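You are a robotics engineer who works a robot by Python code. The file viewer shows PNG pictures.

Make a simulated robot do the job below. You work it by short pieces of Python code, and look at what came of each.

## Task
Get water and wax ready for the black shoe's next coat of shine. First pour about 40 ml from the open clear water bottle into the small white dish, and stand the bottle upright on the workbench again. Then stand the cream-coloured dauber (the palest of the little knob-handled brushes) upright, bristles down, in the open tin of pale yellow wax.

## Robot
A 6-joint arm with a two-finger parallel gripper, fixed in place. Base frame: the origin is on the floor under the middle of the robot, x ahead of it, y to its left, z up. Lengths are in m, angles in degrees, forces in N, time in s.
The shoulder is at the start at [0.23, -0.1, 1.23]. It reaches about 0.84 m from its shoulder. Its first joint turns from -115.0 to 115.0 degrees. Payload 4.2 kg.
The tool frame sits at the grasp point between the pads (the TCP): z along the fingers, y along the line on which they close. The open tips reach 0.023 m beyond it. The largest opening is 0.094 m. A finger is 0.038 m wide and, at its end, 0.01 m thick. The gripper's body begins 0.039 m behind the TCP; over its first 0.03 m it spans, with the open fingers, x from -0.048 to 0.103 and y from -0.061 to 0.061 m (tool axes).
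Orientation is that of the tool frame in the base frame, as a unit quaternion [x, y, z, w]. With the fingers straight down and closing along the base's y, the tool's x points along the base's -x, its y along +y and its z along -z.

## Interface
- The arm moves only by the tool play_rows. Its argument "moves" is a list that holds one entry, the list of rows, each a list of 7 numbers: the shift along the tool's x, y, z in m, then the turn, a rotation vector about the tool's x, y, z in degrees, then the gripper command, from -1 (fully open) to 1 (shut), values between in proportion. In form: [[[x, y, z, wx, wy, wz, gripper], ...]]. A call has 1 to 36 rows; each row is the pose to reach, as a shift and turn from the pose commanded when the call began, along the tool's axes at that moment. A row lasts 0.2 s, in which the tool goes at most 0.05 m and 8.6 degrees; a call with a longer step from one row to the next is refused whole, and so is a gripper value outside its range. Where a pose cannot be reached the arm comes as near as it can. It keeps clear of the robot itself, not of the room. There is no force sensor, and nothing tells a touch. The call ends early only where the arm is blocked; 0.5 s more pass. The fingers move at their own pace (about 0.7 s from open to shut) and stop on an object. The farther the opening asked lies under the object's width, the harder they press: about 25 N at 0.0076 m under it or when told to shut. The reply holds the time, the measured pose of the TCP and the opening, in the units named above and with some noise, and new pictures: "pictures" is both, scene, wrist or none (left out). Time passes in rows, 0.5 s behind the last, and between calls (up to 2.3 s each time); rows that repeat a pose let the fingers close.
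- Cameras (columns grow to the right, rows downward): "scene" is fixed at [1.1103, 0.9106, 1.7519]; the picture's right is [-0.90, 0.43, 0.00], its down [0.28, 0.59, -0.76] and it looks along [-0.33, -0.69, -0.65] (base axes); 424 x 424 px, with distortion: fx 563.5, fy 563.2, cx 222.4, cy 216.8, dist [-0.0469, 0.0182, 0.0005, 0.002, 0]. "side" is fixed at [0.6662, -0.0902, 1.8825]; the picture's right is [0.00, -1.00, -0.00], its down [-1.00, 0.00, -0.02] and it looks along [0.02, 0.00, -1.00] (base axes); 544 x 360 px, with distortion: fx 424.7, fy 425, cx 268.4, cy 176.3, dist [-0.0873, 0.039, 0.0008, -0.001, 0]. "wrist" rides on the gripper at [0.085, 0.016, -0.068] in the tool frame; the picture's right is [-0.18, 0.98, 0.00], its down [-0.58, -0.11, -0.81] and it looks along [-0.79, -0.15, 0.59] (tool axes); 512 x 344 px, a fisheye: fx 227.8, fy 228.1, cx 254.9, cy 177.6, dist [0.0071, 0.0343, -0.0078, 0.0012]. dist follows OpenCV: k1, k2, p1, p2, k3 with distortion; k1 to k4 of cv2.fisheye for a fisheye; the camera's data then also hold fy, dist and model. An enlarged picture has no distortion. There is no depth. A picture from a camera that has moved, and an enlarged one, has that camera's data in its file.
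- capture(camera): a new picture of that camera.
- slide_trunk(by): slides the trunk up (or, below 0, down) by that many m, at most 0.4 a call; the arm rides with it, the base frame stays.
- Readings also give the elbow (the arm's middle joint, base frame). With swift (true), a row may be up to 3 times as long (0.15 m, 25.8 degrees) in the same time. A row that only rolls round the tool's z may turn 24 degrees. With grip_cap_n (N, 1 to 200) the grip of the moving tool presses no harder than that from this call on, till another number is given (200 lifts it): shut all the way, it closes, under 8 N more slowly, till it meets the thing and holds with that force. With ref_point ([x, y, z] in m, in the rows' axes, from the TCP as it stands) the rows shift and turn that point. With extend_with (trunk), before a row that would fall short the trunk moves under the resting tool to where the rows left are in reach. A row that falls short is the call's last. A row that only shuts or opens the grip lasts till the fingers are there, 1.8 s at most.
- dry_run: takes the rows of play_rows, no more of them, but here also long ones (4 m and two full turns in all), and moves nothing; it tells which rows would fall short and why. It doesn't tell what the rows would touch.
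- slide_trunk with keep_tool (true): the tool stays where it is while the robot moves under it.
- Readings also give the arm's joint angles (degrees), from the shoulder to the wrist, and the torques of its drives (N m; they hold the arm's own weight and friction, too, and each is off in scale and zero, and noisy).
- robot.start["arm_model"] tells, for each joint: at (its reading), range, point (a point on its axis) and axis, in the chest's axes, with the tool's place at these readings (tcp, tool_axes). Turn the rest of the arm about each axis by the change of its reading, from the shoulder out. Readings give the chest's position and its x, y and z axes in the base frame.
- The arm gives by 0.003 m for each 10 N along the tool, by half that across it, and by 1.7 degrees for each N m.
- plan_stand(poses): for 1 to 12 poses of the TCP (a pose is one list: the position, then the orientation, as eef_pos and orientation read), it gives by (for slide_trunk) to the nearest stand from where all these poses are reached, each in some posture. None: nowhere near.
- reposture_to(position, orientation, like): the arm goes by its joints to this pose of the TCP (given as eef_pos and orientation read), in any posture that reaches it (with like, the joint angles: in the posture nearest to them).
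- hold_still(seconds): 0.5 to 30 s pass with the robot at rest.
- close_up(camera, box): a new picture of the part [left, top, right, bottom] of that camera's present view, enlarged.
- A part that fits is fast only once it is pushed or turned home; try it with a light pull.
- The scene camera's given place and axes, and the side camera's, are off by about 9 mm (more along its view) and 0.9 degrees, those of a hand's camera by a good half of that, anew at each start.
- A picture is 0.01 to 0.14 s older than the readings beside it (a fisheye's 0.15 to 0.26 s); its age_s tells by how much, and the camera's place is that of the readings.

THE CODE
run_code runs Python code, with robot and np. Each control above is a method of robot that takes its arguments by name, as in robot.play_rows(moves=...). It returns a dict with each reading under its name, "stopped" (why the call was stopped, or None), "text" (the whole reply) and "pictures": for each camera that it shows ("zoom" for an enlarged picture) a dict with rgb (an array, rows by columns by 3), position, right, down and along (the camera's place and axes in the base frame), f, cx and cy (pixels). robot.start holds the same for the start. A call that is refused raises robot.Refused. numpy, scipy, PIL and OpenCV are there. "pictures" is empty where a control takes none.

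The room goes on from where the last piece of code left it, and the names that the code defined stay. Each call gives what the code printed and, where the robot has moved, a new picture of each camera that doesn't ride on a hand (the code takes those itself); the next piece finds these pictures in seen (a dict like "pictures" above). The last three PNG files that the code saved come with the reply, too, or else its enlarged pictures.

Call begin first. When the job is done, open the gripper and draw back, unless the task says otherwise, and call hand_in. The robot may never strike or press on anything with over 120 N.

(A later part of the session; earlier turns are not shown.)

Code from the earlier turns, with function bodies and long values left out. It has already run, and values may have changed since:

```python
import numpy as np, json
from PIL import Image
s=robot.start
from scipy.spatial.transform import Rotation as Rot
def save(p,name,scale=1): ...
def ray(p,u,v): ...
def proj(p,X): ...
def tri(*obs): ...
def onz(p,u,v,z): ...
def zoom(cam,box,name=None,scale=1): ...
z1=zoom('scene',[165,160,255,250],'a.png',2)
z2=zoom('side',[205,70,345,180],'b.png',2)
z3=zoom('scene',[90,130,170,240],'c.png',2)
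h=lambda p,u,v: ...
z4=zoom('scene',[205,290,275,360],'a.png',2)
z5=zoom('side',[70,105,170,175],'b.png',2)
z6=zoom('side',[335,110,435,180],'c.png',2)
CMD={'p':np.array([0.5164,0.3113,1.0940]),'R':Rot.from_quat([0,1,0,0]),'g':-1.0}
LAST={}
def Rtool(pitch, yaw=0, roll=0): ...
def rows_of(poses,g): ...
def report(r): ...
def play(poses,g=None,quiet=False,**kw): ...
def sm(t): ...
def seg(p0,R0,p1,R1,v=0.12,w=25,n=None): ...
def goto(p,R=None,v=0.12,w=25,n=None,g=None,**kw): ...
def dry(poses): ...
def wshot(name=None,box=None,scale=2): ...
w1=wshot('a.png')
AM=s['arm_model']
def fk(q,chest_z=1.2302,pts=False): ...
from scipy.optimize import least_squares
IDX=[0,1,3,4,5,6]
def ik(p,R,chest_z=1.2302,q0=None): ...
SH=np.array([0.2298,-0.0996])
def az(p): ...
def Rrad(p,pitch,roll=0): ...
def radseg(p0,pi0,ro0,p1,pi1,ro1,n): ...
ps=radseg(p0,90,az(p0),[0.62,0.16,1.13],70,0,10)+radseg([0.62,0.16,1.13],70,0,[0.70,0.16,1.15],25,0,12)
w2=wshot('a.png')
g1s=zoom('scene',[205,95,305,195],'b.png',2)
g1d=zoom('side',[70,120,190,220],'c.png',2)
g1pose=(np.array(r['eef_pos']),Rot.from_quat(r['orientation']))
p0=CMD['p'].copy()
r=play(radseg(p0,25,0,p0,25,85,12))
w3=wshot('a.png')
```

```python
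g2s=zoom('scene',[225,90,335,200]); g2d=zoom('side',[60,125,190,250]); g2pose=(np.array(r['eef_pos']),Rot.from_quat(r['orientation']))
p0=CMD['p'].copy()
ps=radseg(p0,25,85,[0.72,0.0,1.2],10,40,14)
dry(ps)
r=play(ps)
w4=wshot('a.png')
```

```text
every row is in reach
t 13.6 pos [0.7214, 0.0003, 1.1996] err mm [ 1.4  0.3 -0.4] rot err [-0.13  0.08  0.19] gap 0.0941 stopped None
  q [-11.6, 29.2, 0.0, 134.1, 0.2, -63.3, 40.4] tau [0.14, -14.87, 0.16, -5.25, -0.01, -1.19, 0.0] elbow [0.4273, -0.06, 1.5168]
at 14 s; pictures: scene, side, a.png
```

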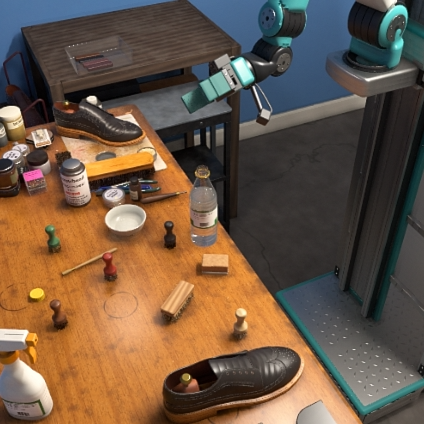

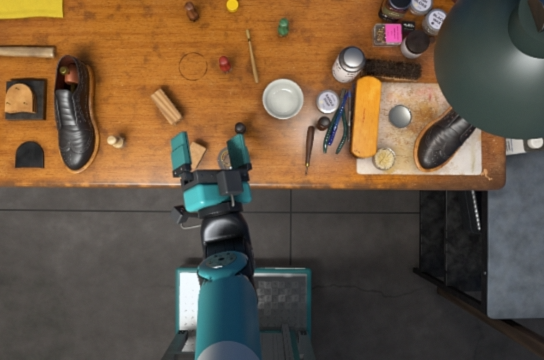

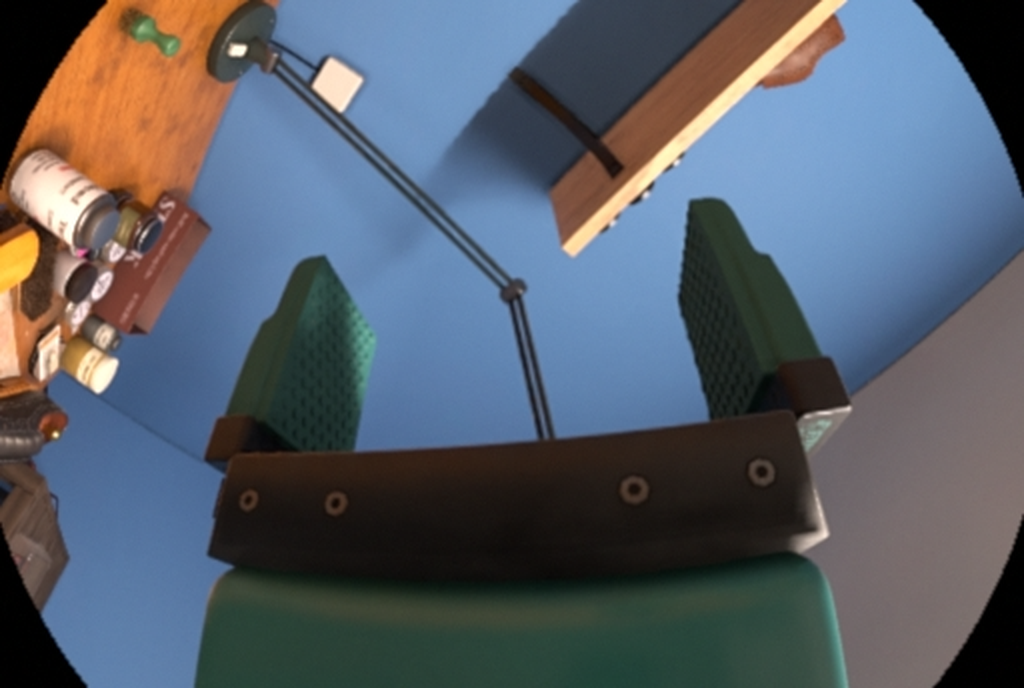

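```python
g3s=zoom('scene',[175,40,285,150]); g3d=zoom('side',[150,115,280,240]); g3pose=(np.array(r['eef_pos']),Rot.from_quat(r['orientation']))
sd=s['pictures']['side']; sc=s['pictures']['scene']
for z in [1.2,1.3,1.35,1.4,1.45,1.5,1.55]:
    pts=np.array([onz(sd,u,v,z) for u,v in [(435,58),(460,115),(525,138),(460,2)]])
    print(z,pts[:,:2].round(2).tolist(),(proj(w4,pts)*2).round().tolist())
print('lamp elbow',tri((w2,167/2,442/2),(w4,513/2,291/2)))
```

```text
1.2 [[0.88, -0.36], [0.78, -0.41], [0.74, -0.52], [0.97, -0.41]] [[273.0, 473.0], [233.0, 566.0], [205.0, 619.0], [289.0, 425.0]]
1.3 [[0.84, -0.32], [0.76, -0.36], [0.73, -0.45], [0.93, -0.36]] [[370.0, 526.0], [339.0, 611.0], [300.0, 654.0], [369.0, 475.0]]
1.35 [[0.83, -0.3], [0.76, -0.34], [0.73, -0.42], [0.9, -0.34]] [[422.0, 551.0], [396.0, 630.0], [353.0, 669.0], [414.0, 501.0]]
1.4 [[0.81, -0.28], [0.75, -0.31], [0.72, -0.39], [0.88, -0.32]] [[476.0, 575.0], [455.0, 647.0], [410.0, 682.0], [461.0, 527.0]]
1.45 [[0.8, -0.26], [0.74, -0.29], [0.72, -0.36], [0.86, -0.29]] [[530.0, 596.0], [512.0, 660.0], [467.0, 692.0], [510.0, 552.0]]
1.5 [[0.78, -0.24], [0.73, -0.27], [0.71, -0.33], [0.84, -0.27]] [[581.0, 615.0], [568.0, 671.0], [525.0, 700.0], [560.0, 575.0]]
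1.55 [[0.77, -0.22], [0.72, -0.24], [0.7, -0.3], [0.81, -0.25]] [[630.0, 631.0], [620.0, 678.0], [581.0, 704.0], [608.0, 596.0]]
lamp elbow (array([ 1.253 , -0.2267,  1.3958]), [0.0014, 0.0014])
at 14 s; pictures: 033_zoom.png, 034_zoom.png
```

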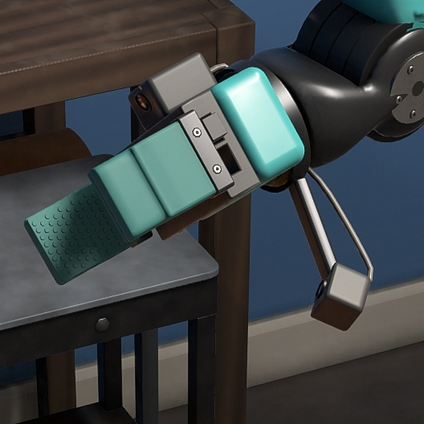

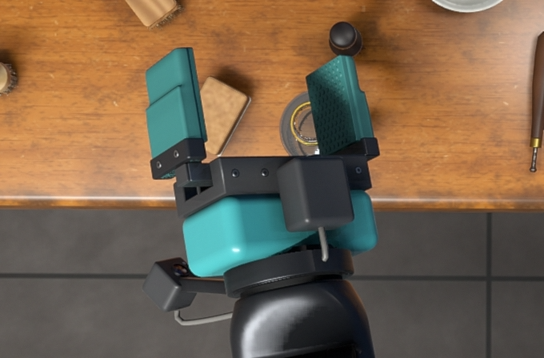

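```python
p0=CMD['p'].copy()
ps=radseg(p0,10,40,[0.68,-0.10,1.15],60,0,14)+radseg([0.68,-0.10,1.15],60,0,[0.66,-0.16,1.06],90,0,12)
dry(ps)
r=play(ps)
w5=wshot('a.png')
def gshots(r,half=55):
    out=[]
    for cam,base in (('scene',sc),('side',sd)):
        u,v=proj(base,np.array(r['eef_pos'])+Rot.from_quat(r['orientation']).apply([0,0,-0.03]))[0]
        H,W=base['rgb'].shape[:2]
        u=np.clip(u,half,W-half);v=np.clip(v,half,H-half)
        out.append(zoom(cam,[int(u-half),int(v-half),int(u+half),int(v+half)]))
    return out+[(np.array(r['eef_pos']),Rot.from_quat(r['orientation']))]
g4s,g4d,g4pose=gshots(r,45); save(g4s,'b.png',2); save(g4d,'c.png',2)
```

```text
every row is in reach
t 19.2 pos [0.6609, -0.1601, 1.0593] err mm [ 0.9 -0.1 -0.7] rot err [0.35 0.09 0.03] gap 0.0941 stopped None
  q [7.6, 38.0, 0.0, 111.1, 0.3, 31.0, 0.3] tau [0.38, -17.12, 0.13, -5.48, 0.02, -0.14, 0.02] elbow [0.4719, -0.1336, 1.4832]
at 19 s; pictures: scene, side, a.png, b.png, c.png
```

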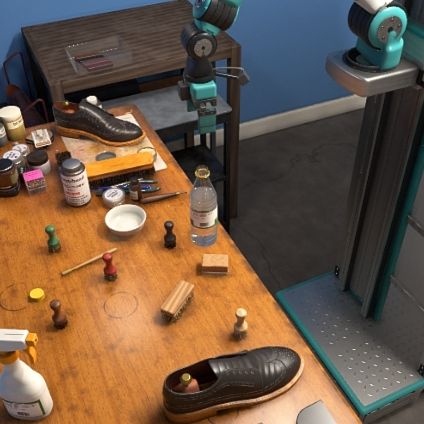

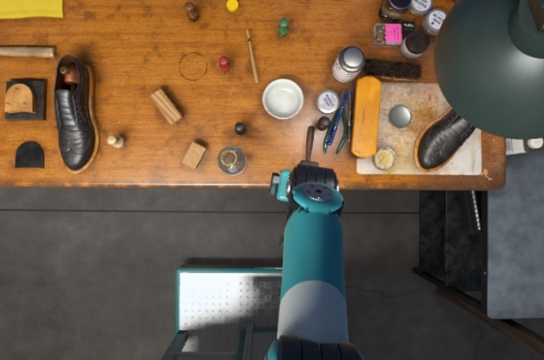

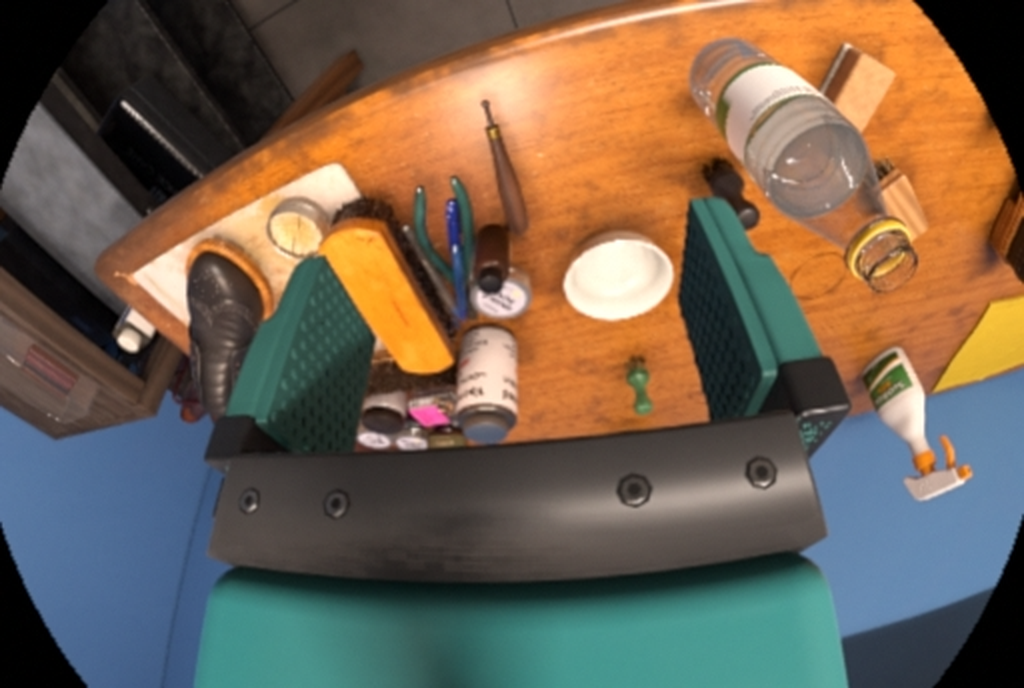

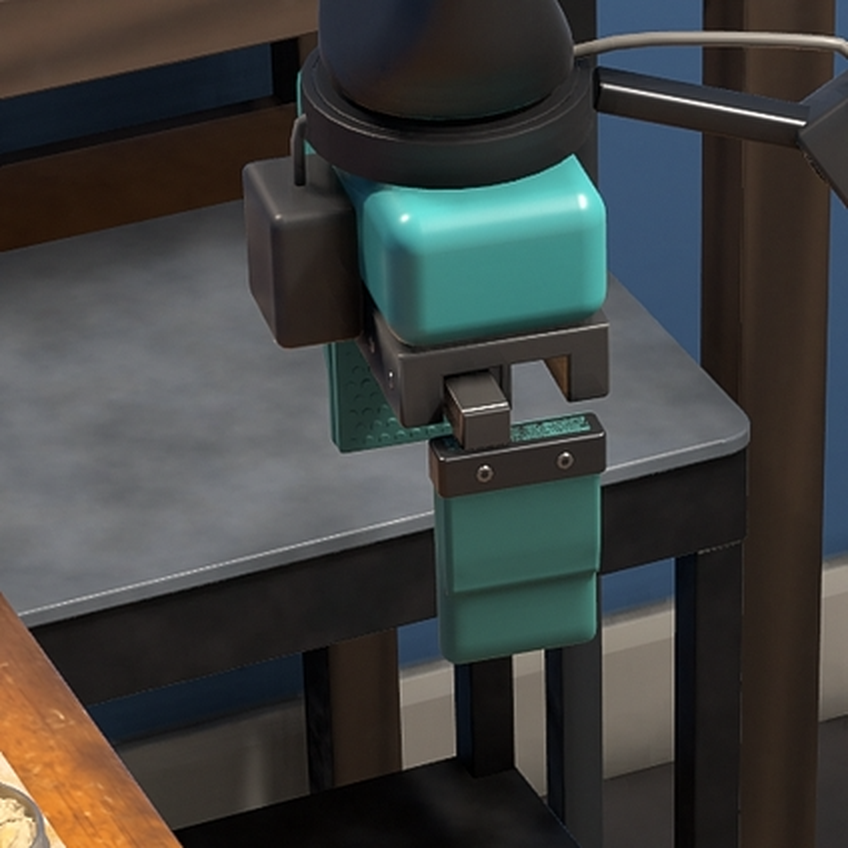

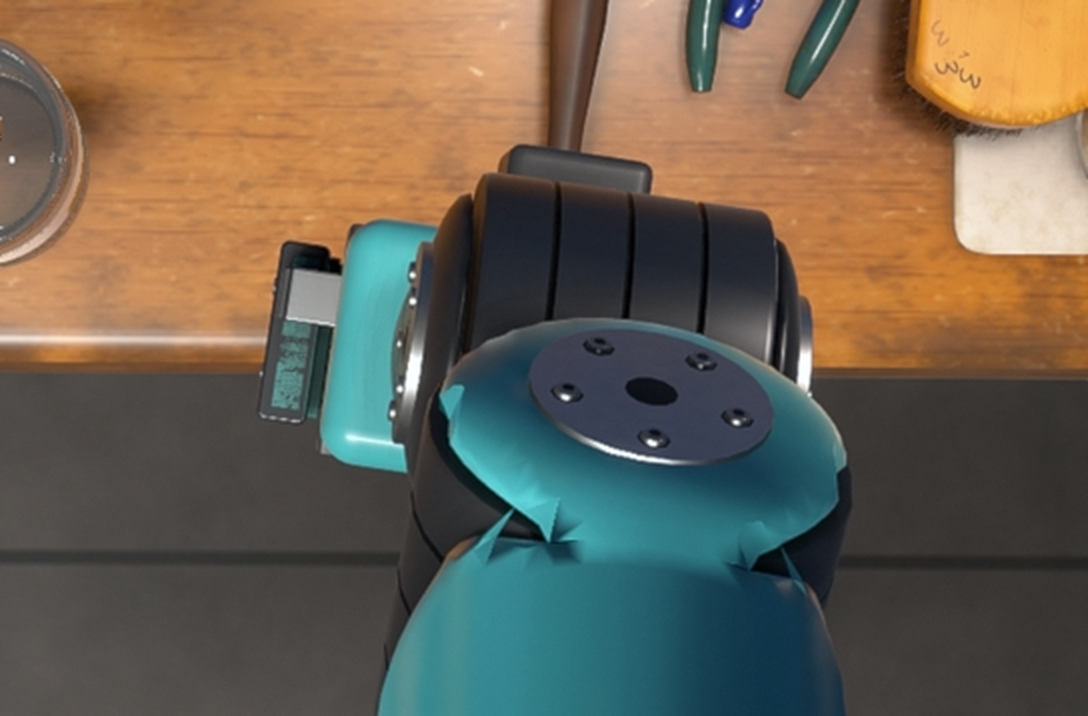

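```python
w5a=wshot('a.png',[190,35,350,170]); w5b=wshot('b.png',[325,5,480,160]); w5c=wshot('c.png',[110,65,230,150])
print({a:(b if a!='rgb' else b.shape) for a,b in w5b.items()})
```

```text
{'position': array([ 0.5774, -0.1309,  1.1277]), 'right': array([ 0.3222,  0.9467, -0.0051]), 'down': array([ 0.5622, -0.1871,  0.8055]), 'along': array([ 0.7615, -0.2625, -0.5925]), 'f': 248.0, 'cx': -20.0, 'cy': 531.6, 'age_s': 0.191, 'rgb': (512, 512, 3), 'cmd_p': array([ 0.66, -0.16,  1.06]), 'cmd_R': Rotation.from_matrix(array([[-0.99028731,  0.13903615,  0.        ],
                            [ 0.13903615,  0.99028731,  0.        ],
                            [ 0.        ,  0.        , -1.        ]]))}
at 19 s; pictures: a.png, b.png, c.png
```

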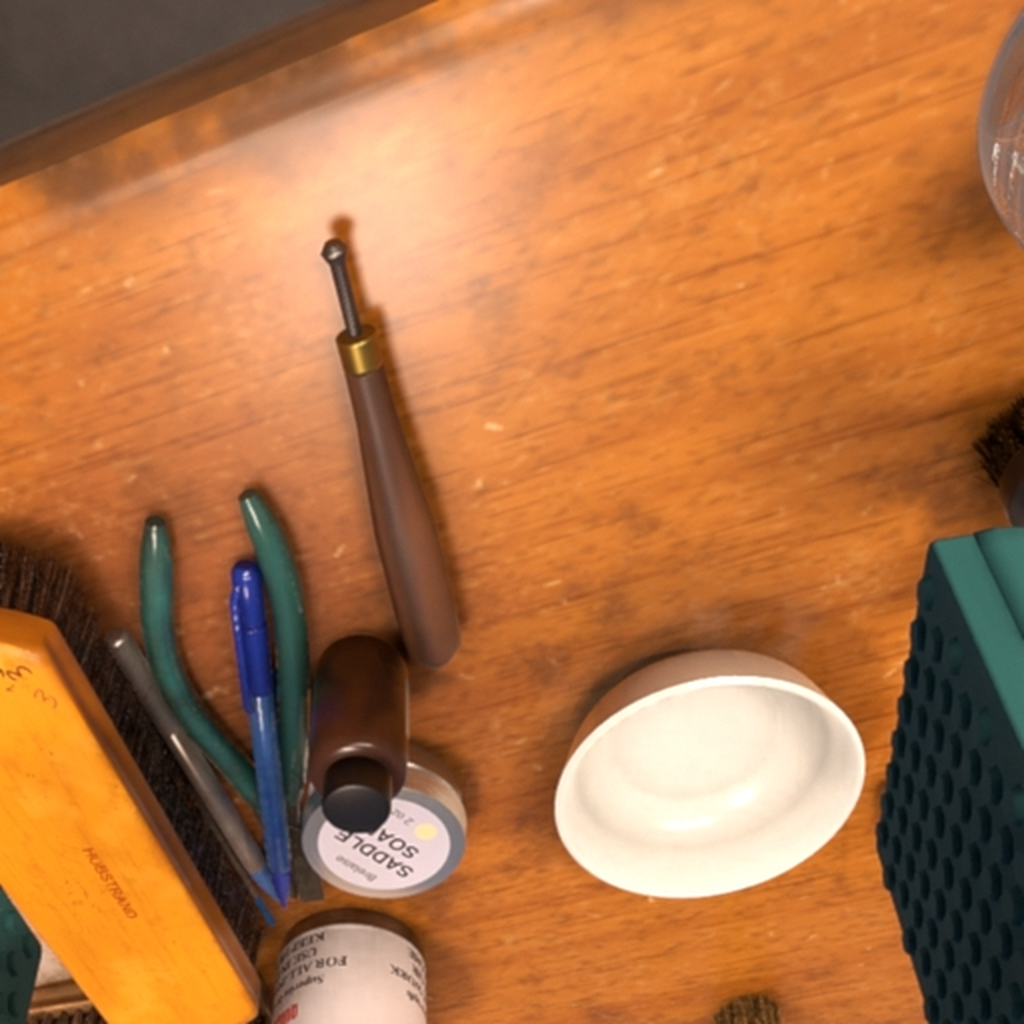

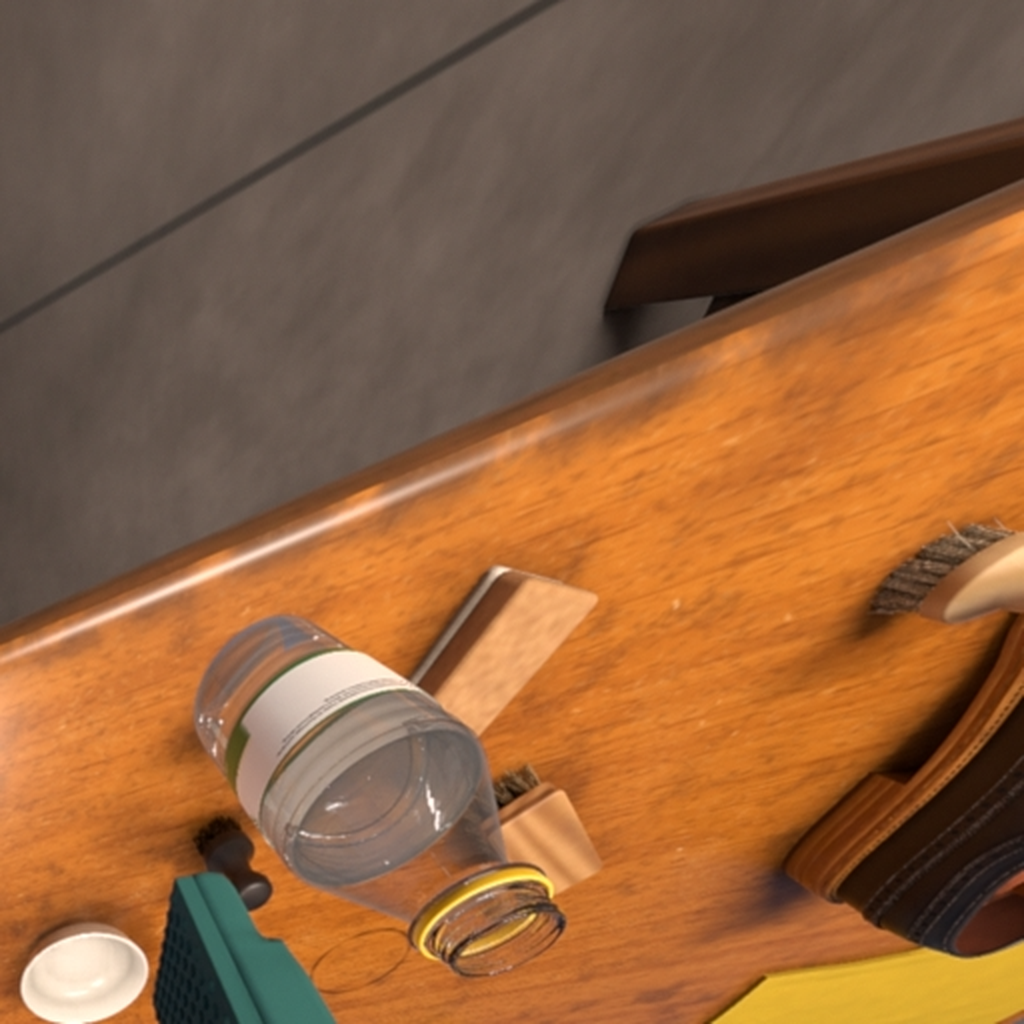

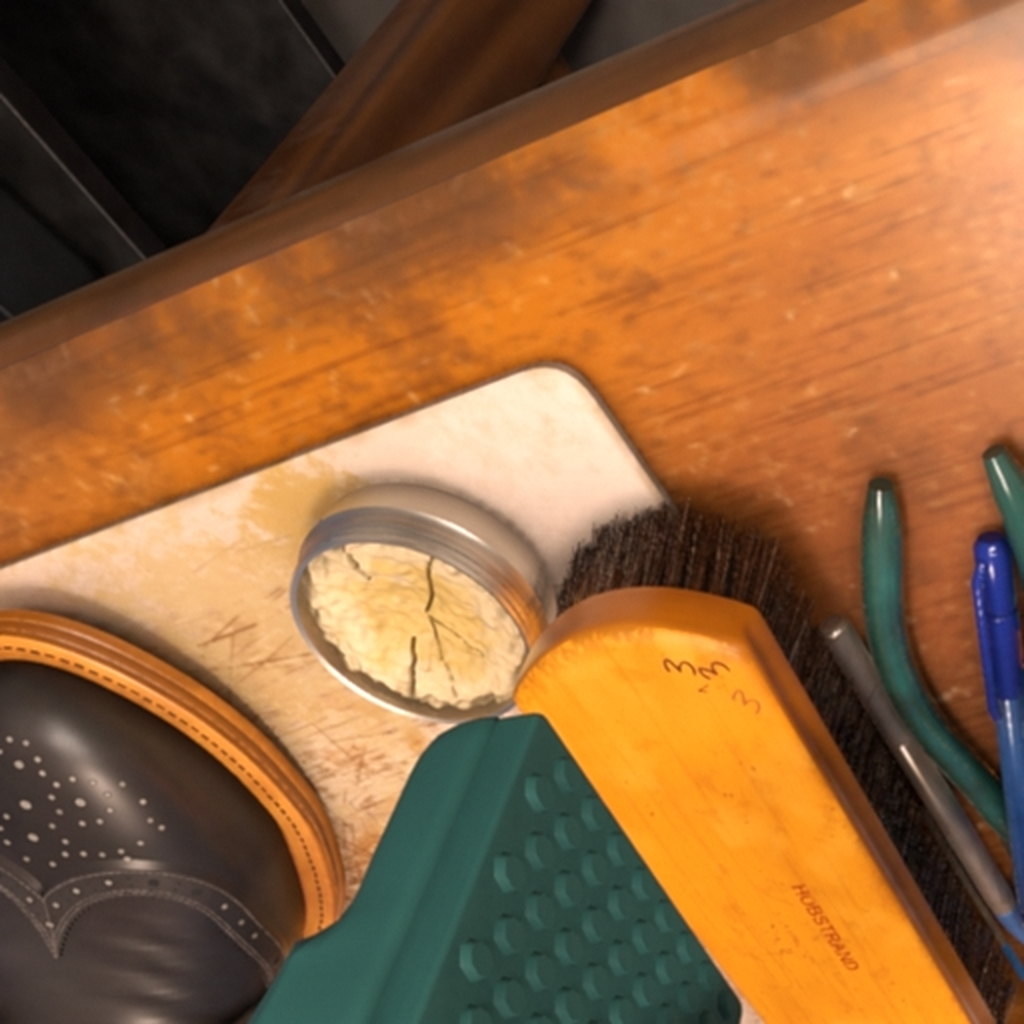

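```python
OBS=[]  # (cam, pic, name, u, v, toolpose or None, sigma_px)
def ob(cam,pic,name,u,v,tp=None,sc_=2,sig=1.0):
    OBS.append((cam,pic,name,(u+0.5)/sc_-0.5,(v+0.5)/sc_-0.5,tp,sig))
S,D,W='scene','side','wrist'
for name,l in {
 'awl':[(S,z1,199,299),(D,z2,745,677),(W,w5a,333,251)],
 'T_s1':[(S,z1,36,432),(D,z2,683,528),(W,w5a,493,426)],
 'T_s1b':[(D,z2,709,490),(W,w5a,478,484)],
 'T_s1c':[(D,z2,828,447),(W,w5a,339,550)],
 'T_s2':[(S,z4,276,92),(D,z5,960,474),(W,w5b,676,603)],
 'T_s3':[(S,z4,292,362),(D,z5,738,377)],
 'T_s4':[(S,z4,36,442),(D,z5,665,136)],
 'T_s5':[(S,z4,92,423),(D,z5,752,189)],
 'dish':[(S,z3,390,676),(D,z2,595,190),(W,w5a,710,784)],
 'soapdot':[(S,z3,317,523),(D,z2,844,210),(W,w5a,426,831)],
 'dye':[(S,z3,457,378),(D,z2,871,335),(W,w5a,356,807)],
 'crack':[(D,z6,523,500),(W,w5c,430,614)],
 'three':[(D,z6,265,432),(W,w5c,680,667),(S,z3,577,228)],
 'ring':[(S,z1,353,127),(D,z2,244,573),(W,w5,879,250),(W,w1,476,388)],
 'mouth':[(S,z1,351,80),(W,w5,892,268)],
 'pl1':[(D,z2,866,542),(S,z3,665,450),(W,w5a,249,495)],
 'pl2':[(D,z2,942,545),(S,z3,636,402),(W,w5a,155,520),(D,z6,42,452),(W,w5c,881,482)],
 'dauber':[(S,z4,436,268),(D,z5,462,363),(W,w3,198,25)],
 'tin':[(S,z3,554,168),(D,z6,537,495),(W,w5c,418,628)],
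 }.items():
    for cam,p,u,v in l: ob(cam,p,name,u,v)
for name,l in {
 'G_po':[(S,g1s,620,324,g1pose,2),(D,g1d,338,511,g1pose,2),(D,g3d,236,173,g3pose,1),(S,g4s,390,379,g4pose,2)],
 'G_pi':[(S,g1s,547,298,g1pose,2),(D,g3d,265,172,g3pose,1),(S,g4s,372,345,g4pose,2)],
 'G_mi':[(S,g1s,378,236,g1pose,2),(D,g1d,576,383,g1pose,2)],
 'G_mo':[(S,g1s,310,211,g1pose,2),(D,g1d,645,345,g1pose,2),(D,g3d,358,170,g3pose,1)],
 'G_fa':[(S,g1s,689,457,g1pose,2),(S,g3s,197,132,g3pose,1),(D,g3d,177,154,g3pose,1),(S,g4s,485,473,g4pose,2)],
 'G_fb':[(S,g1s,703,511,g1pose,2),(S,g3s,217,169,g3pose,1),(D,g3d,162,162,g3pose,1),(S,g4s,565,460,g4pose,2)],
 }.items():
    for cam,p,u,v,tp,k in l: ob(cam,p,name,u,v,tp,k,1.5)
CAL={S:np.zeros(6),D:np.zeros(6),W:np.zeros(6)}
def corr(p,cam,c=None):
    if c is None: c=CAL[cam]
    B=np.array([p['right'],p['down'],p['along']]).T
    B2=B@Rot.from_rotvec(c[3:]).as_matrix()
    q=dict(p); q['position']=np.array(p['position'])+B@c[:3]; q['right'],q['down'],q['along']=B2.T
    return q
PTS={}
def BA(verbose=True):
    names=sorted(set(o[2] for o in OBS))
    X0=[]
    for n in names:
        if n in PTS: X0.append(PTS[n]); continue
        os_=[o for o in OBS if o[2]==n]
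        if n.startswith('G_'): X0.append([0,0,-0.04])
        elif len(os_)>1: X0.append(tri(*[(o[1],o[3],o[4]) for o in os_])[0])
        else: X0.append(onz(os_[0][1],os_[0][3],os_[0][4],0.83))
    x0=np.r_[CAL[S],CAL[D],CAL[W],0.83,np.ravel(X0)]
    def f(x,det=False):
        c={S:x[:6],D:x[6:12],W:x[12:18]}; X=dict(zip(names,x[19:].reshape(-1,3))); res=[]
        for cam,p,n,u,v,tp,sig in OBS:
            P=X[n] if tp is None else tp[0]+tp[1].apply(X[n])
            res+=list((proj(corr(p,cam,c[cam]),P)[0]-[u,v])/sig)
        if det: return np.array(res).reshape(-1,2)
        for cam,a,b in((S,.007,.6),(D,.007,.6),(W,.004,.4)):
            res+=list(c[cam][:3]/a)+list(np.degrees(c[cam][3:])/b)
        for n in names:
            if n.startswith('T_'): res.append((X[n][2]-x[18])/0.0003)
        for a,b in(('G_po','G_mo'),('G_pi','G_mi')):
            res+=list((X[a]-X[b]*[1,-1,1])/0.0003)
        res+=list((X['G_fa']-X['G_fb']*[-1,1,1])/0.0003)
        return np.array(res)
    o=least_squares(f,x0,x_scale=0.001,loss='soft_l1',f_scale=1.5)
    x=o.x; CAL[S],CAL[D],CAL[W]=x[:6],x[6:12],x[12:18]; PTS['zt']=x[18]
    cov=np.linalg.inv(o.jac.T@o.jac); sd_=np.sqrt(np.diag(cov))
    for i,n in enumerate(names): PTS[n]=x[19+3*i:22+3*i]
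    for cam in CAL: print(cam,(CAL[cam][:3]*1000).round(1),np.degrees(CAL[cam][3:]).round(2))
    print('table',x[18].round(4),'+-',sd_[18].round(4))
    rs=f(x,True)
    for i,n in enumerate(names):
        if verbose: print(n,PTS[n].round(4),(sd_[19+3*i:22+3*i]*1000).round(1),[float(np.hypot(*rs[j]).round(1)) for j,o_ in enumerate(OBS) if o_[2]==n])
BA()
```

```text
scene [-3.1  8.2  7.4] [-0.44 -0.11 -0.22]
side [-5.6 -0.8  5.8] [-0.05  0.73 -0.44]
wrist [-0.8  2.6  1.4] [ 0.26 -0.2  -0.02]
table 0.7992 +- 0.0021
G_fa [-0.01    0.0621 -0.033 ] [0.4 0.5 0.9] [0.4, 0.6, 0.2, 0.3]
G_fb [ 0.0099  0.0621 -0.0329] [0.4 0.5 0.9] [0.4, 0.3, 2.3, 0.3]
G_mi [-0.0262 -0.0216 -0.0481] [0.6 0.4 0.9] [0.2, 0.1]
G_mo [-0.0263 -0.0394 -0.0483] [0.6 0.4 0.9] [0.4, 0.2, 0.5]
G_pi [-0.0262  0.0216 -0.0481] [0.6 0.4 0.9] [0.3, 0.3, 0.1]
G_po [-0.0263  0.0394 -0.0483] [0.5 0.4 0.9] [0.1, 0.3, 0.2, 0.4]
T_s1 [ 0.7539 -0.1694  0.7992] [1.2 1.8 2.1] [0.4, 0.6, 0.9]
T_s1b [ 0.7693 -0.1787  0.7992] [1.3 1.8 2.1] [1.3, 0.9]
T_s1c [ 0.7795 -0.2257  0.7991] [2.4 2.  2.1] [8.1, 4.0]
T_s2 [0.7509 0.1786 0.7991] [1.4 1.4 2.1] [0.7, 1.0, 0.3]
T_s3 [0.7752 0.2351 0.799 ] [1.5 1.5 2.1] [1.1, 1.5]
T_s4 [0.8323 0.2523 0.7998] [1.8 2.1 2.2] [50.8, 6.3]
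T_s5 [0.8133 0.2324 0.7991] [1.6 1.5 2.1] [2.0, 17.4]
awl [ 0.6946 -0.1932  0.8092] [1.1 1.9 2.2] [0.4, 0.3, 0.3]
crack [ 0.7342 -0.3866  0.8218] [1.2 2.6 2.6] [0.1, 0.1]
dauber [0.7708 0.2787 0.8696] [1.4 1.3 1.8] [0.5, 1.4, 1.5]
dish [ 0.8794 -0.1318  0.8337] [1.2 1.7 2.3] [1.6, 0.5, 3.7]
dye [ 0.8202 -0.2333  0.8651] [1.  1.8 2.1] [0.2, 0.1, 0.1]
mouth [ 0.7217 -0.0139  1.0117] [0.9 1.5 1.4] [0.4, 0.8]
pl1 [ 0.748  -0.2406  0.8055] [1.2 2.  2.4] [0.2, 0.7, 0.6]
pl2 [ 0.7467 -0.2704  0.8052] [1.1 2.1 2.3] [0.6, 0.8, 0.3, 0.9, 0.2]
ring [ 0.722  -0.0132  0.9992] [0.8 1.1 1.3] [0.6, 0.3, 0.3, 3.5]
soapdot [ 0.875  -0.2287  0.8253] [1.2 1.9 2.3] [0.4, 0.8, 0.8]
three [ 0.7484 -0.3158  0.8531] [1.1 2.2 2.2] [1.1, 1.1, 1.3]
tin [ 0.7343 -0.3883  0.8274] [1.1 2.6 2.5] [1.7, 1.4, 1.3]
at 19 s; pictures: none, as the robot has not moved
```

```python
OBS[:]=[o for o in OBS if o[2] not in('T_s4','T_s5','T_s1c')]
BA(False)
from PIL import ImageDraw
def circ(c,r,axis=(0,0,1),n=120):
    a=np.array(axis,float);a/=np.linalg.norm(a);u=np.cross(a,[0,1,0.]);u/=np.linalg.norm(u);v=np.cross(a,u)
    t=np.linspace(0,2*np.pi,n)[:,None]; return np.array(c)+r*(np.cos(t)*u+np.sin(t)*v)
def overlay(p,cam,curves,name,scale=2,dots=True,crop=None):
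    im=Image.fromarray(p['rgb']).resize((int(p['rgb'].shape[1]*scale),int(p['rgb'].shape[0]*scale)),Image.LANCZOS); d=ImageDraw.Draw(im); q=corr(p,cam)
    cols=['red','lime','cyan','magenta','yellow','blue']
    for i,c in enumerate(curves):
        for u,v in (proj(q,c)+0.5)*scale-0.5: d.ellipse([u-1,v-1,u+1,v+1],fill=cols[i%6])
    if crop: im=im.crop(crop)
    im.save(name)
B=(PTS['ring'][:2]+PTS['mouth'][:2])/2; zt=PTS['zt']; print(B,zt,PTS['mouth'],PTS['dish'])
q=corr(z1,S)
def axis_hit(q,u,v,B):
    # closest approach of the pixel ray to the vertical line at B: signed radius, height
    o,d=ray(q,(u+.5)/2-.5,(v+.5)/2-.5); t=np.dot(B-o[:2],d[:2])/np.dot(d[:2],d[:2]); P=o+t*d
    n=np.array([-d[1],d[0]])/np.hypot(d[0],d[1]); return round(float((P[:2]-B)@n),4),round(float(P[2]-zt),4)
for uv in [(296,82),(407,82),(286,127),(421,127),(298,165),(410,163),(265,240),(452,240),(233,320),(485,320),(229,350),(490,350),(228,420),(495,420),(238,580),(495,560),(246,720),(491,720),(238,328),(480,322)]:
    print(uv,axis_hit(q,*uv,B))
overlay(z1,S,[circ([*B,zt+hh],rr,n=60) for hh,rr in [(0.0,0.028),(0.015,0.033),(0.138,0.031),(0.2125,0.0135)]],'a.png')
```

```text
scene [-1.2  6.9  9.7] [-0.48 -0.2  -0.22]
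side [-4.4  0.9  4.6] [ 0.08  0.65 -0.37]
wrist [-1.   2.8  1.2] [ 0.21 -0.17  0.09]
table 0.8002 +- 0.0022
[ 0.72211173 -0.01345716] 0.80016364529824 [ 0.72192078 -0.0137888   1.01221352] [ 0.87977417 -0.1317868   0.83440752]
(296, 82) (0.0128, 0.2124)
(407, 82) (-0.0129, 0.2116)
(286, 127) (0.0156, 0.1995)
(421, 127) (-0.016, 0.1985)
(298, 165) (0.0131, 0.1883)
(410, 163) (-0.0133, 0.188)
(265, 240) (0.0216, 0.1665)
(452, 240) (-0.0229, 0.1651)
(233, 320) (0.0301, 0.1428)
(485, 320) (-0.0306, 0.1407)
(229, 350) (0.0314, 0.1336)
(490, 350) (-0.0318, 0.1314)
(228, 420) (0.0325, 0.1117)
(495, 420) (-0.0329, 0.1094)
(238, 580) (0.032, 0.0594)
(495, 560) (-0.0326, 0.0637)
(246, 720) (0.0317, 0.0114)
(491, 720) (-0.0313, 0.0088)
(238, 328) (0.029, 0.1402)
(480, 322) (-0.0294, 0.1401)
at 19 s; pictures: a.png
```

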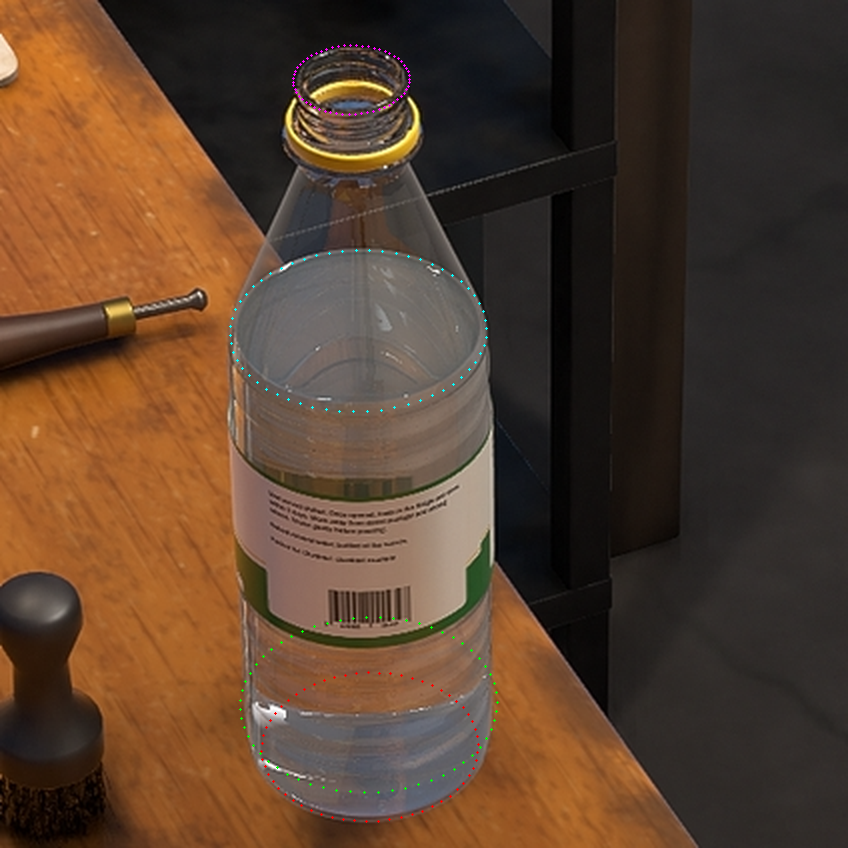

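```python
PH=np.array([0.001,0.01,0.06,0.11,0.132,0.141,0.166,0.188,0.193,0.212]); PR=np.array([0.027,0.0305,0.0313,0.0315,0.0305,0.0292,0.0208,0.012,0.011,0.011])
hs=np.arange(0.00125,0.212,0.0005); rs_=np.interp(hs,PH,PR)
def vol_up(hl): return float(np.sum(np.pi*rs_**2*np.clip((hl-hs)/0.0005+0.5,0,1))*0.0005*1e6)
def vol_tilt(th,head=0.0,com=False):
    t=np.radians(th); # x up-side; surface: h cos + x sin = const
    c=0.212*np.cos(t)-0.011*np.sin(t)+head
    x=np.clip((c-hs*np.cos(t))/np.sin(t)/rs_,-1,1)
    A=rs_**2*(np.pi-np.arccos(x)+x*np.sqrt(1-x*x))
    if com: return (A*hs).sum()/A.sum()
    return float(A.sum()*0.0005*1e6)
V0=vol_up(0.140); print('V0',V0,'full',vol_up(0.212))
for th in range(66,86): print(th,round(V0-vol_tilt(th),1),round(V0-vol_tilt(th,0.002),1),round(vol_tilt(th,com=True),3))
d0s=zoom('scene',[90,183,160,253],'a.png',2); d0d=zoom('side',[238,68,328,128],'b.png',2); b0s=zoom('scene',[168,160,238,230],'c.png',2)
```

```text
V0 417.1940446528552 full 497.7711461225538
66 -57.7 -63.6 0.082
67 -54.5 -60.8 0.081
68 -50.8 -57.7 0.081
69 -46.6 -54.1 0.08
70 -41.8 -50.0 0.08
71 -36.5 -45.3 0.079
72 -30.4 -40.0 0.078
73 -23.5 -33.9 0.078
74 -15.6 -26.9 0.077
75 -6.6 -18.9 0.076
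76 3.8 -9.6 0.075
77 15.9 1.1 0.074
78 30.0 13.7 0.074
79 46.4 28.6 0.073
80 65.1 45.9 0.073
81 85.3 65.2 0.073
82 106.6 85.9 0.073
83 128.7 107.5 0.073
84 151.3 129.8 0.074
85 174.1 152.5 0.074
at 19 s; pictures: a.png, b.png, c.png
```

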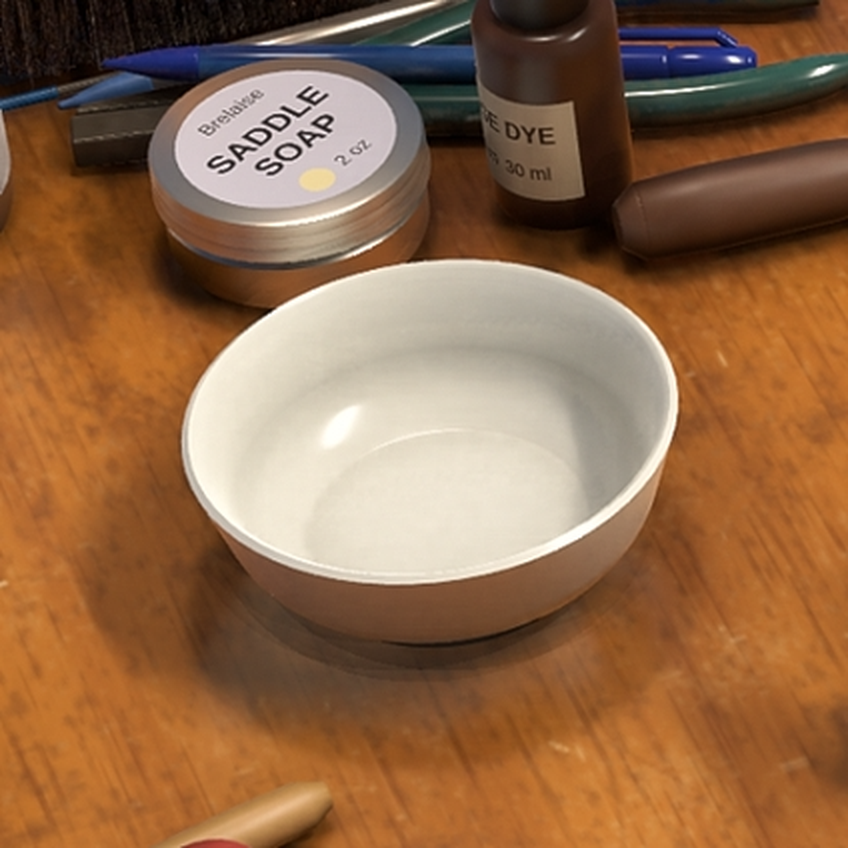

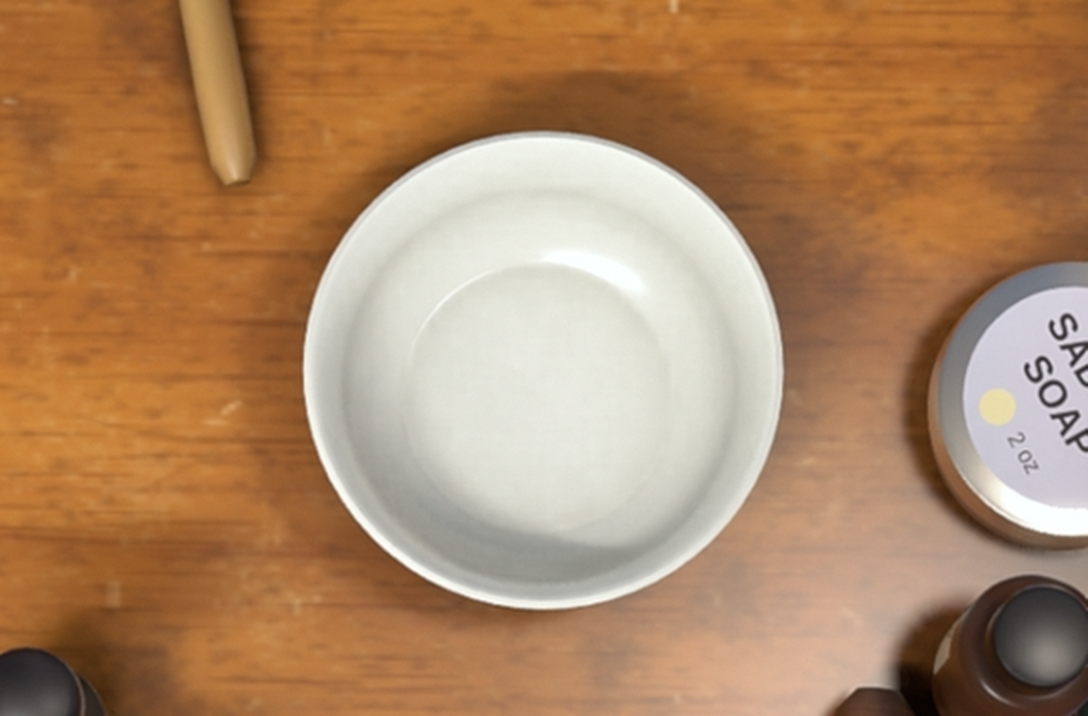

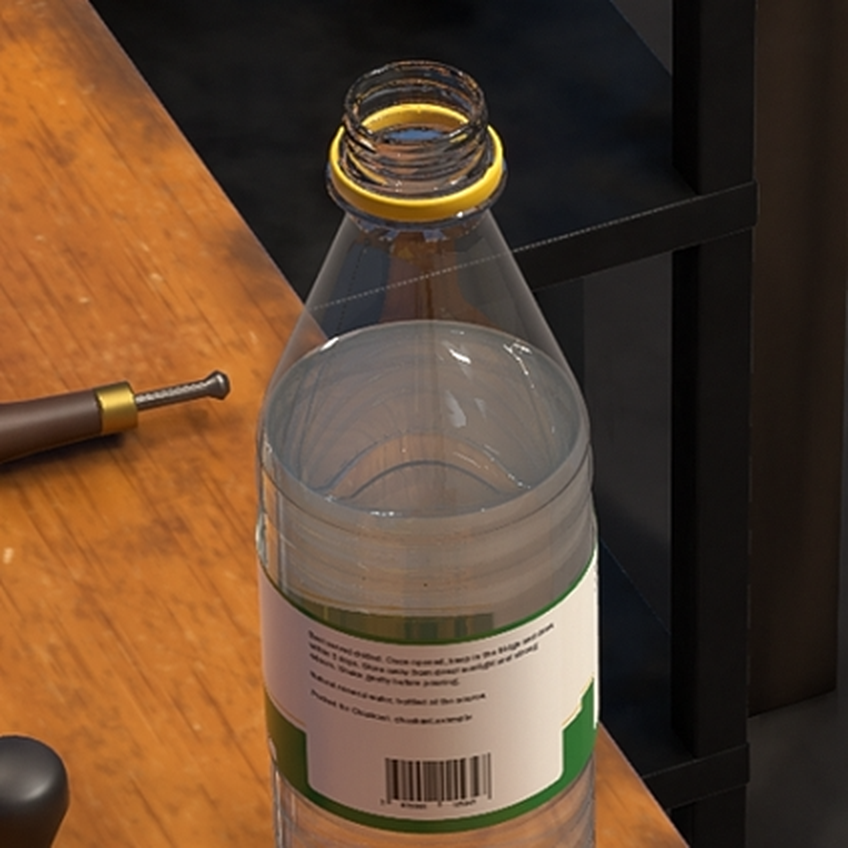

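```python
def fitcircle(obs,x0,fix=None):
    # obs: list of (cam,pic,[(u,v) in 2x px]); horizontal circle cx,cy,z,r
    def f(y):
        x=np.array(x0,float); x[free]=y; res=[]
        for cam,p,uv in obs:
            c=proj(corr(p,cam),circ(x[:3],x[3],n=1500))
            for u,v in uv:
                d=c-[(u+.5)/2-.5,(v+.5)/2-.5]; k=np.argmin((d**2).sum(1)); t=c[(k+1)%1499]-c[k-1 if k else 1498]; t/=np.linalg.norm(t)
                res.append(d[k,0]*t[1]-d[k,1]*t[0])
        return res
    free=[i for i in range(4) if not fix or i not in fix]
    o=least_squares(f,np.array(x0,float)[free],x_scale=0.001,diff_step=1e-4); x=np.array(x0,float);x[free]=o.x
    return x.round(4),np.round(o.fun,1)
rim=fitcircle([(S,d0s,[(182,440),(678,400),(460,259),(400,585),(270,312),(600,535)]),(D,d0d,[(304,370),(783,370),(544,131),(544,609)])],[0.88,-0.132,0.834,0.05]); print(rim)
DC=rim[0][:2]
flo=fitcircle([(S,d0s,[(308,530),(460,428),(380,445),(585,495),(340,473)]),(D,d0d,[(406,400),(670,400),(540,264),(440,304),(540,533)])],[*DC,0.806,0.028]); print(flo)
mid=fitcircle([(S,d0s,[(460,345),(235,490),(320,380),(610,400)]),(D,d0d,[(343,390),(738,390),(544,189)])],[*DC,0.818,0.04]); print(mid)
cs=[circ(x[0][:3],x[0][3],n=70) for x in (rim,flo,mid)]
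overlay(d0s,S,cs,'a.png'); overlay(d0d,D,cs,'b.png')
```

```text
(array([ 0.8797, -0.1324,  0.835 ,  0.0503]), array([-0.8, -0.8,  1.1, -0.8,  0.6,  3. , -0.7, -0.1,  0.4, -0.8]))
(array([ 0.8794, -0.1324,  0.8074,  0.0286]), array([-0.6,  0.2,  0.4, -0.2, -0.9, -1.2, -0.2,  0.8,  1. ,  0.8]))
(array([ 0.8802, -0.1326,  0.819 ,  0.0415]), array([ 0.7, -1.4,  0.5, -1.6,  0.9,  1. ,  0.2]))
at 19 s; pictures: a.png, b.png
```

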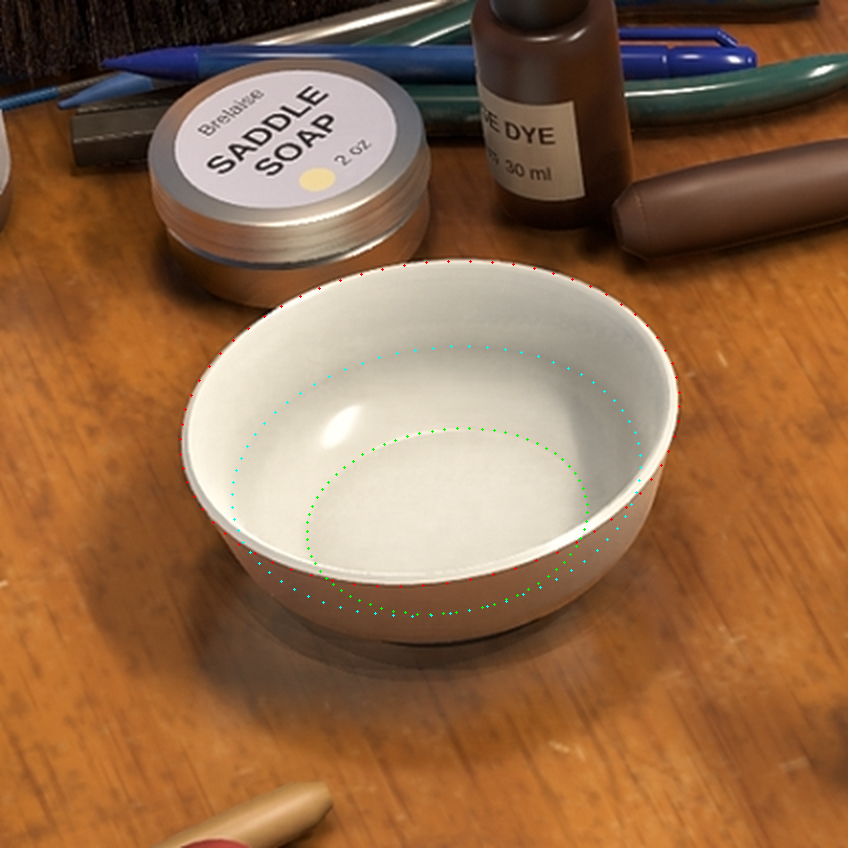

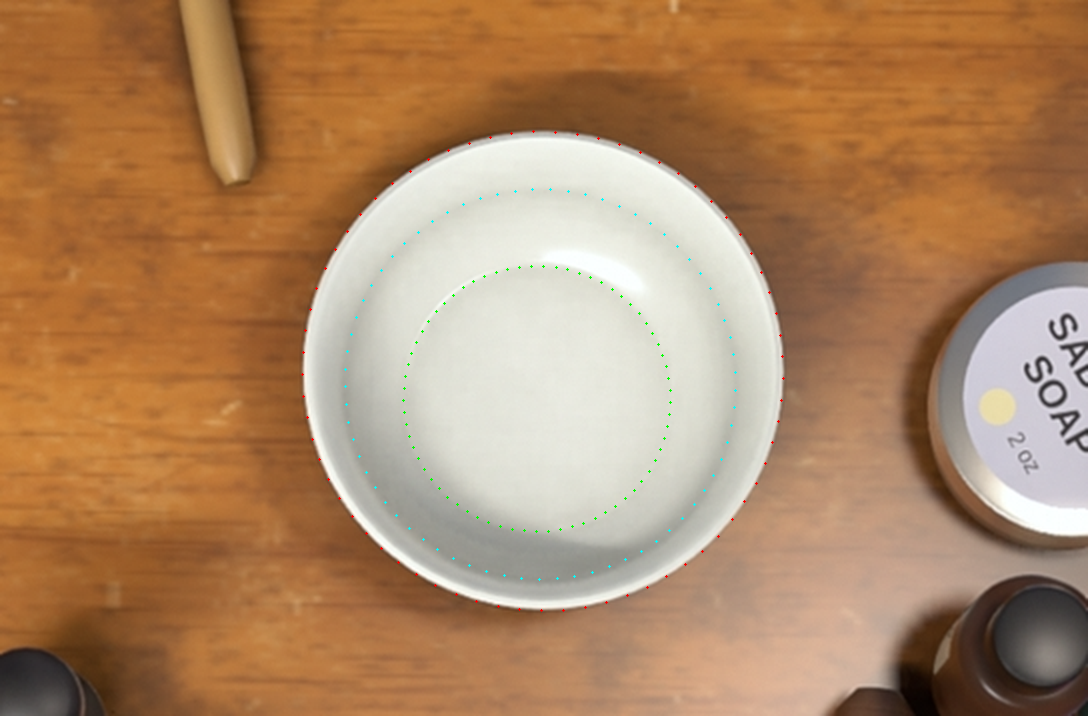

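```python
cd=corr(sd,D)
print('edge',[onz(cd,u,186.5,0.79) for u in (150,235,300)])
def tooltri(obs,tp):
    X,e=tri(*[(corr(p,c),(u+.5)/k-.5,(v+.5)/k-.5) for c,p,u,v,k in obs]); return tp[1].inv().apply(X-tp[0]).round(4),e
print('box corner',tooltri([(S,g1s,383,190,2),(D,g1d,500,358,2)],g1pose),tooltri([(S,g1s,515,252,2),(D,g1d,387,420,2)],g1pose))
print('cam box',tooltri([(S,g3s,338,298,1),(D,g3d,169,285,1)],g3pose))
print('black dauber',tri((corr(z3,S),724/2,735/2),(corr(z2,D),312/2,371/2)))
azB=az(B); uB=np.array([np.cos(np.radians(azB)),np.sin(np.radians(azB)),0])
GP=15; gpos=np.array([*B,zt+0.083])-0.007*uB
pre=gpos-0.09*uB+[0,0,0.01]
print(gpos,pre)
for cz in(1.23,1.18,1.13):
    print(cz,[ik(p,Rrad(p,pi),cz) for p,pi in((np.array([0.61,-0.14,0.98]),60),(pre,GP),(gpos,GP))])
```

```text
edge [array([0.6607, 0.206 , 0.79  ]), array([ 0.6621, -0.0126,  0.79  ]), array([ 0.6631, -0.1791,  0.79  ])]
box corner (array([-0.0475, -0.0144, -0.0473]), [0.0002, 0.0002]) (array([-0.0436,  0.0168, -0.0456]), [0.0015, 0.0015])
cam box (array([ 0.0971,  0.0198, -0.0821]), [0.0015, 0.0015])
black dauber (array([ 0.8052, -0.0267,  0.8664]), [0.0003, 0.0003])
[ 0.71521648 -0.01466366  0.88316365] [ 0.62656338 -0.03017585  0.89316365]
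1.23 [(array([  6.1,  46.3,   0. , 137.5,   0. , -33.8,   0. ]), 0.0), (array([  -9.9,   84.5,    0. ,  124.8,   -0. , -104.3,   -0. ]), 0.0), (array([-9.900e+00,  8.240e+01,  0.000e+00,  1.097e+02, -1.000e-01,
       -8.720e+01, -1.000e-01]), 0.0)]
1.18 [(array([  6.1,  36.3,   0. , 139.8,   0. , -26.1,   0. ]), 0.0), (array([  -9.9,   76.1,    0. ,  132.5,   -0. , -103.6,   -0. ]), 0.0), (array([-9.900e+00,  7.420e+01,  0.000e+00,  1.171e+02, -1.000e-01,
       -8.620e+01, -1.000e-01]), 0.0)]
1.13 [(array([  6.1,  26.4,   0. , 140.6,   0. , -16.9,   0. ]), 0.0), (array([  -9.9,   67. ,    0. ,  139.3,   -0. , -101.2,   -0. ]), 0.0), (array([-9.900e+00,  6.560e+01,  0.000e+00,  1.233e+02, -1.000e-01,
       -8.390e+01, -1.000e-01]), 0.0)]
at 19 s; pictures: none, as the robot has not moved
```

```python
p0=CMD['p'].copy(); m1=np.array([0.60,-0.12,0.99])
ps=radseg(p0,90,0,m1,60,0,12)+radseg(m1,60,0,pre,GP,0,16)
dry(ps)
r=play(ps)
r=robot.hold_still(seconds=0.5); report(r)
w6=wshot('a.png')
g5s,g5d,g5pose=gshots(r,50); save(g5s,'b.png',2); save(g5d,'c.png',2)
```

```text
every row is in reach
t 25.0 pos [0.6277, -0.0305, 0.8922] err mm [ 1.1 -0.3 -1. ] rot err [ 0.18 -0.17  0.09] gap 0.0941 stopped None
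  q [-9.9, 84.5, 0.0, 124.7, -0.5, -104.2, -0.4] tau [0.47, -16.93, 0.57, 1.39, -0.1, -1.3, 0.07] elbow [0.5745, -0.0392, 1.2266]
t 25.5 pos [0.6277, -0.0306, 0.8924] err mm [ 1.1 -0.4 -0.8] rot err [0.24 0.08 0.2 ] gap 0.0941 stopped None
  q [-9.9, 84.5, 0.0, 124.7, -0.5, -104.2, -0.3] tau [0.83, -17.34, 0.28, 1.14, -0.07, -1.2, 0.04] elbow [0.5745, -0.0392, 1.2266]
at 26 s; pictures: scene, side, a.png, b.png, c.png
```

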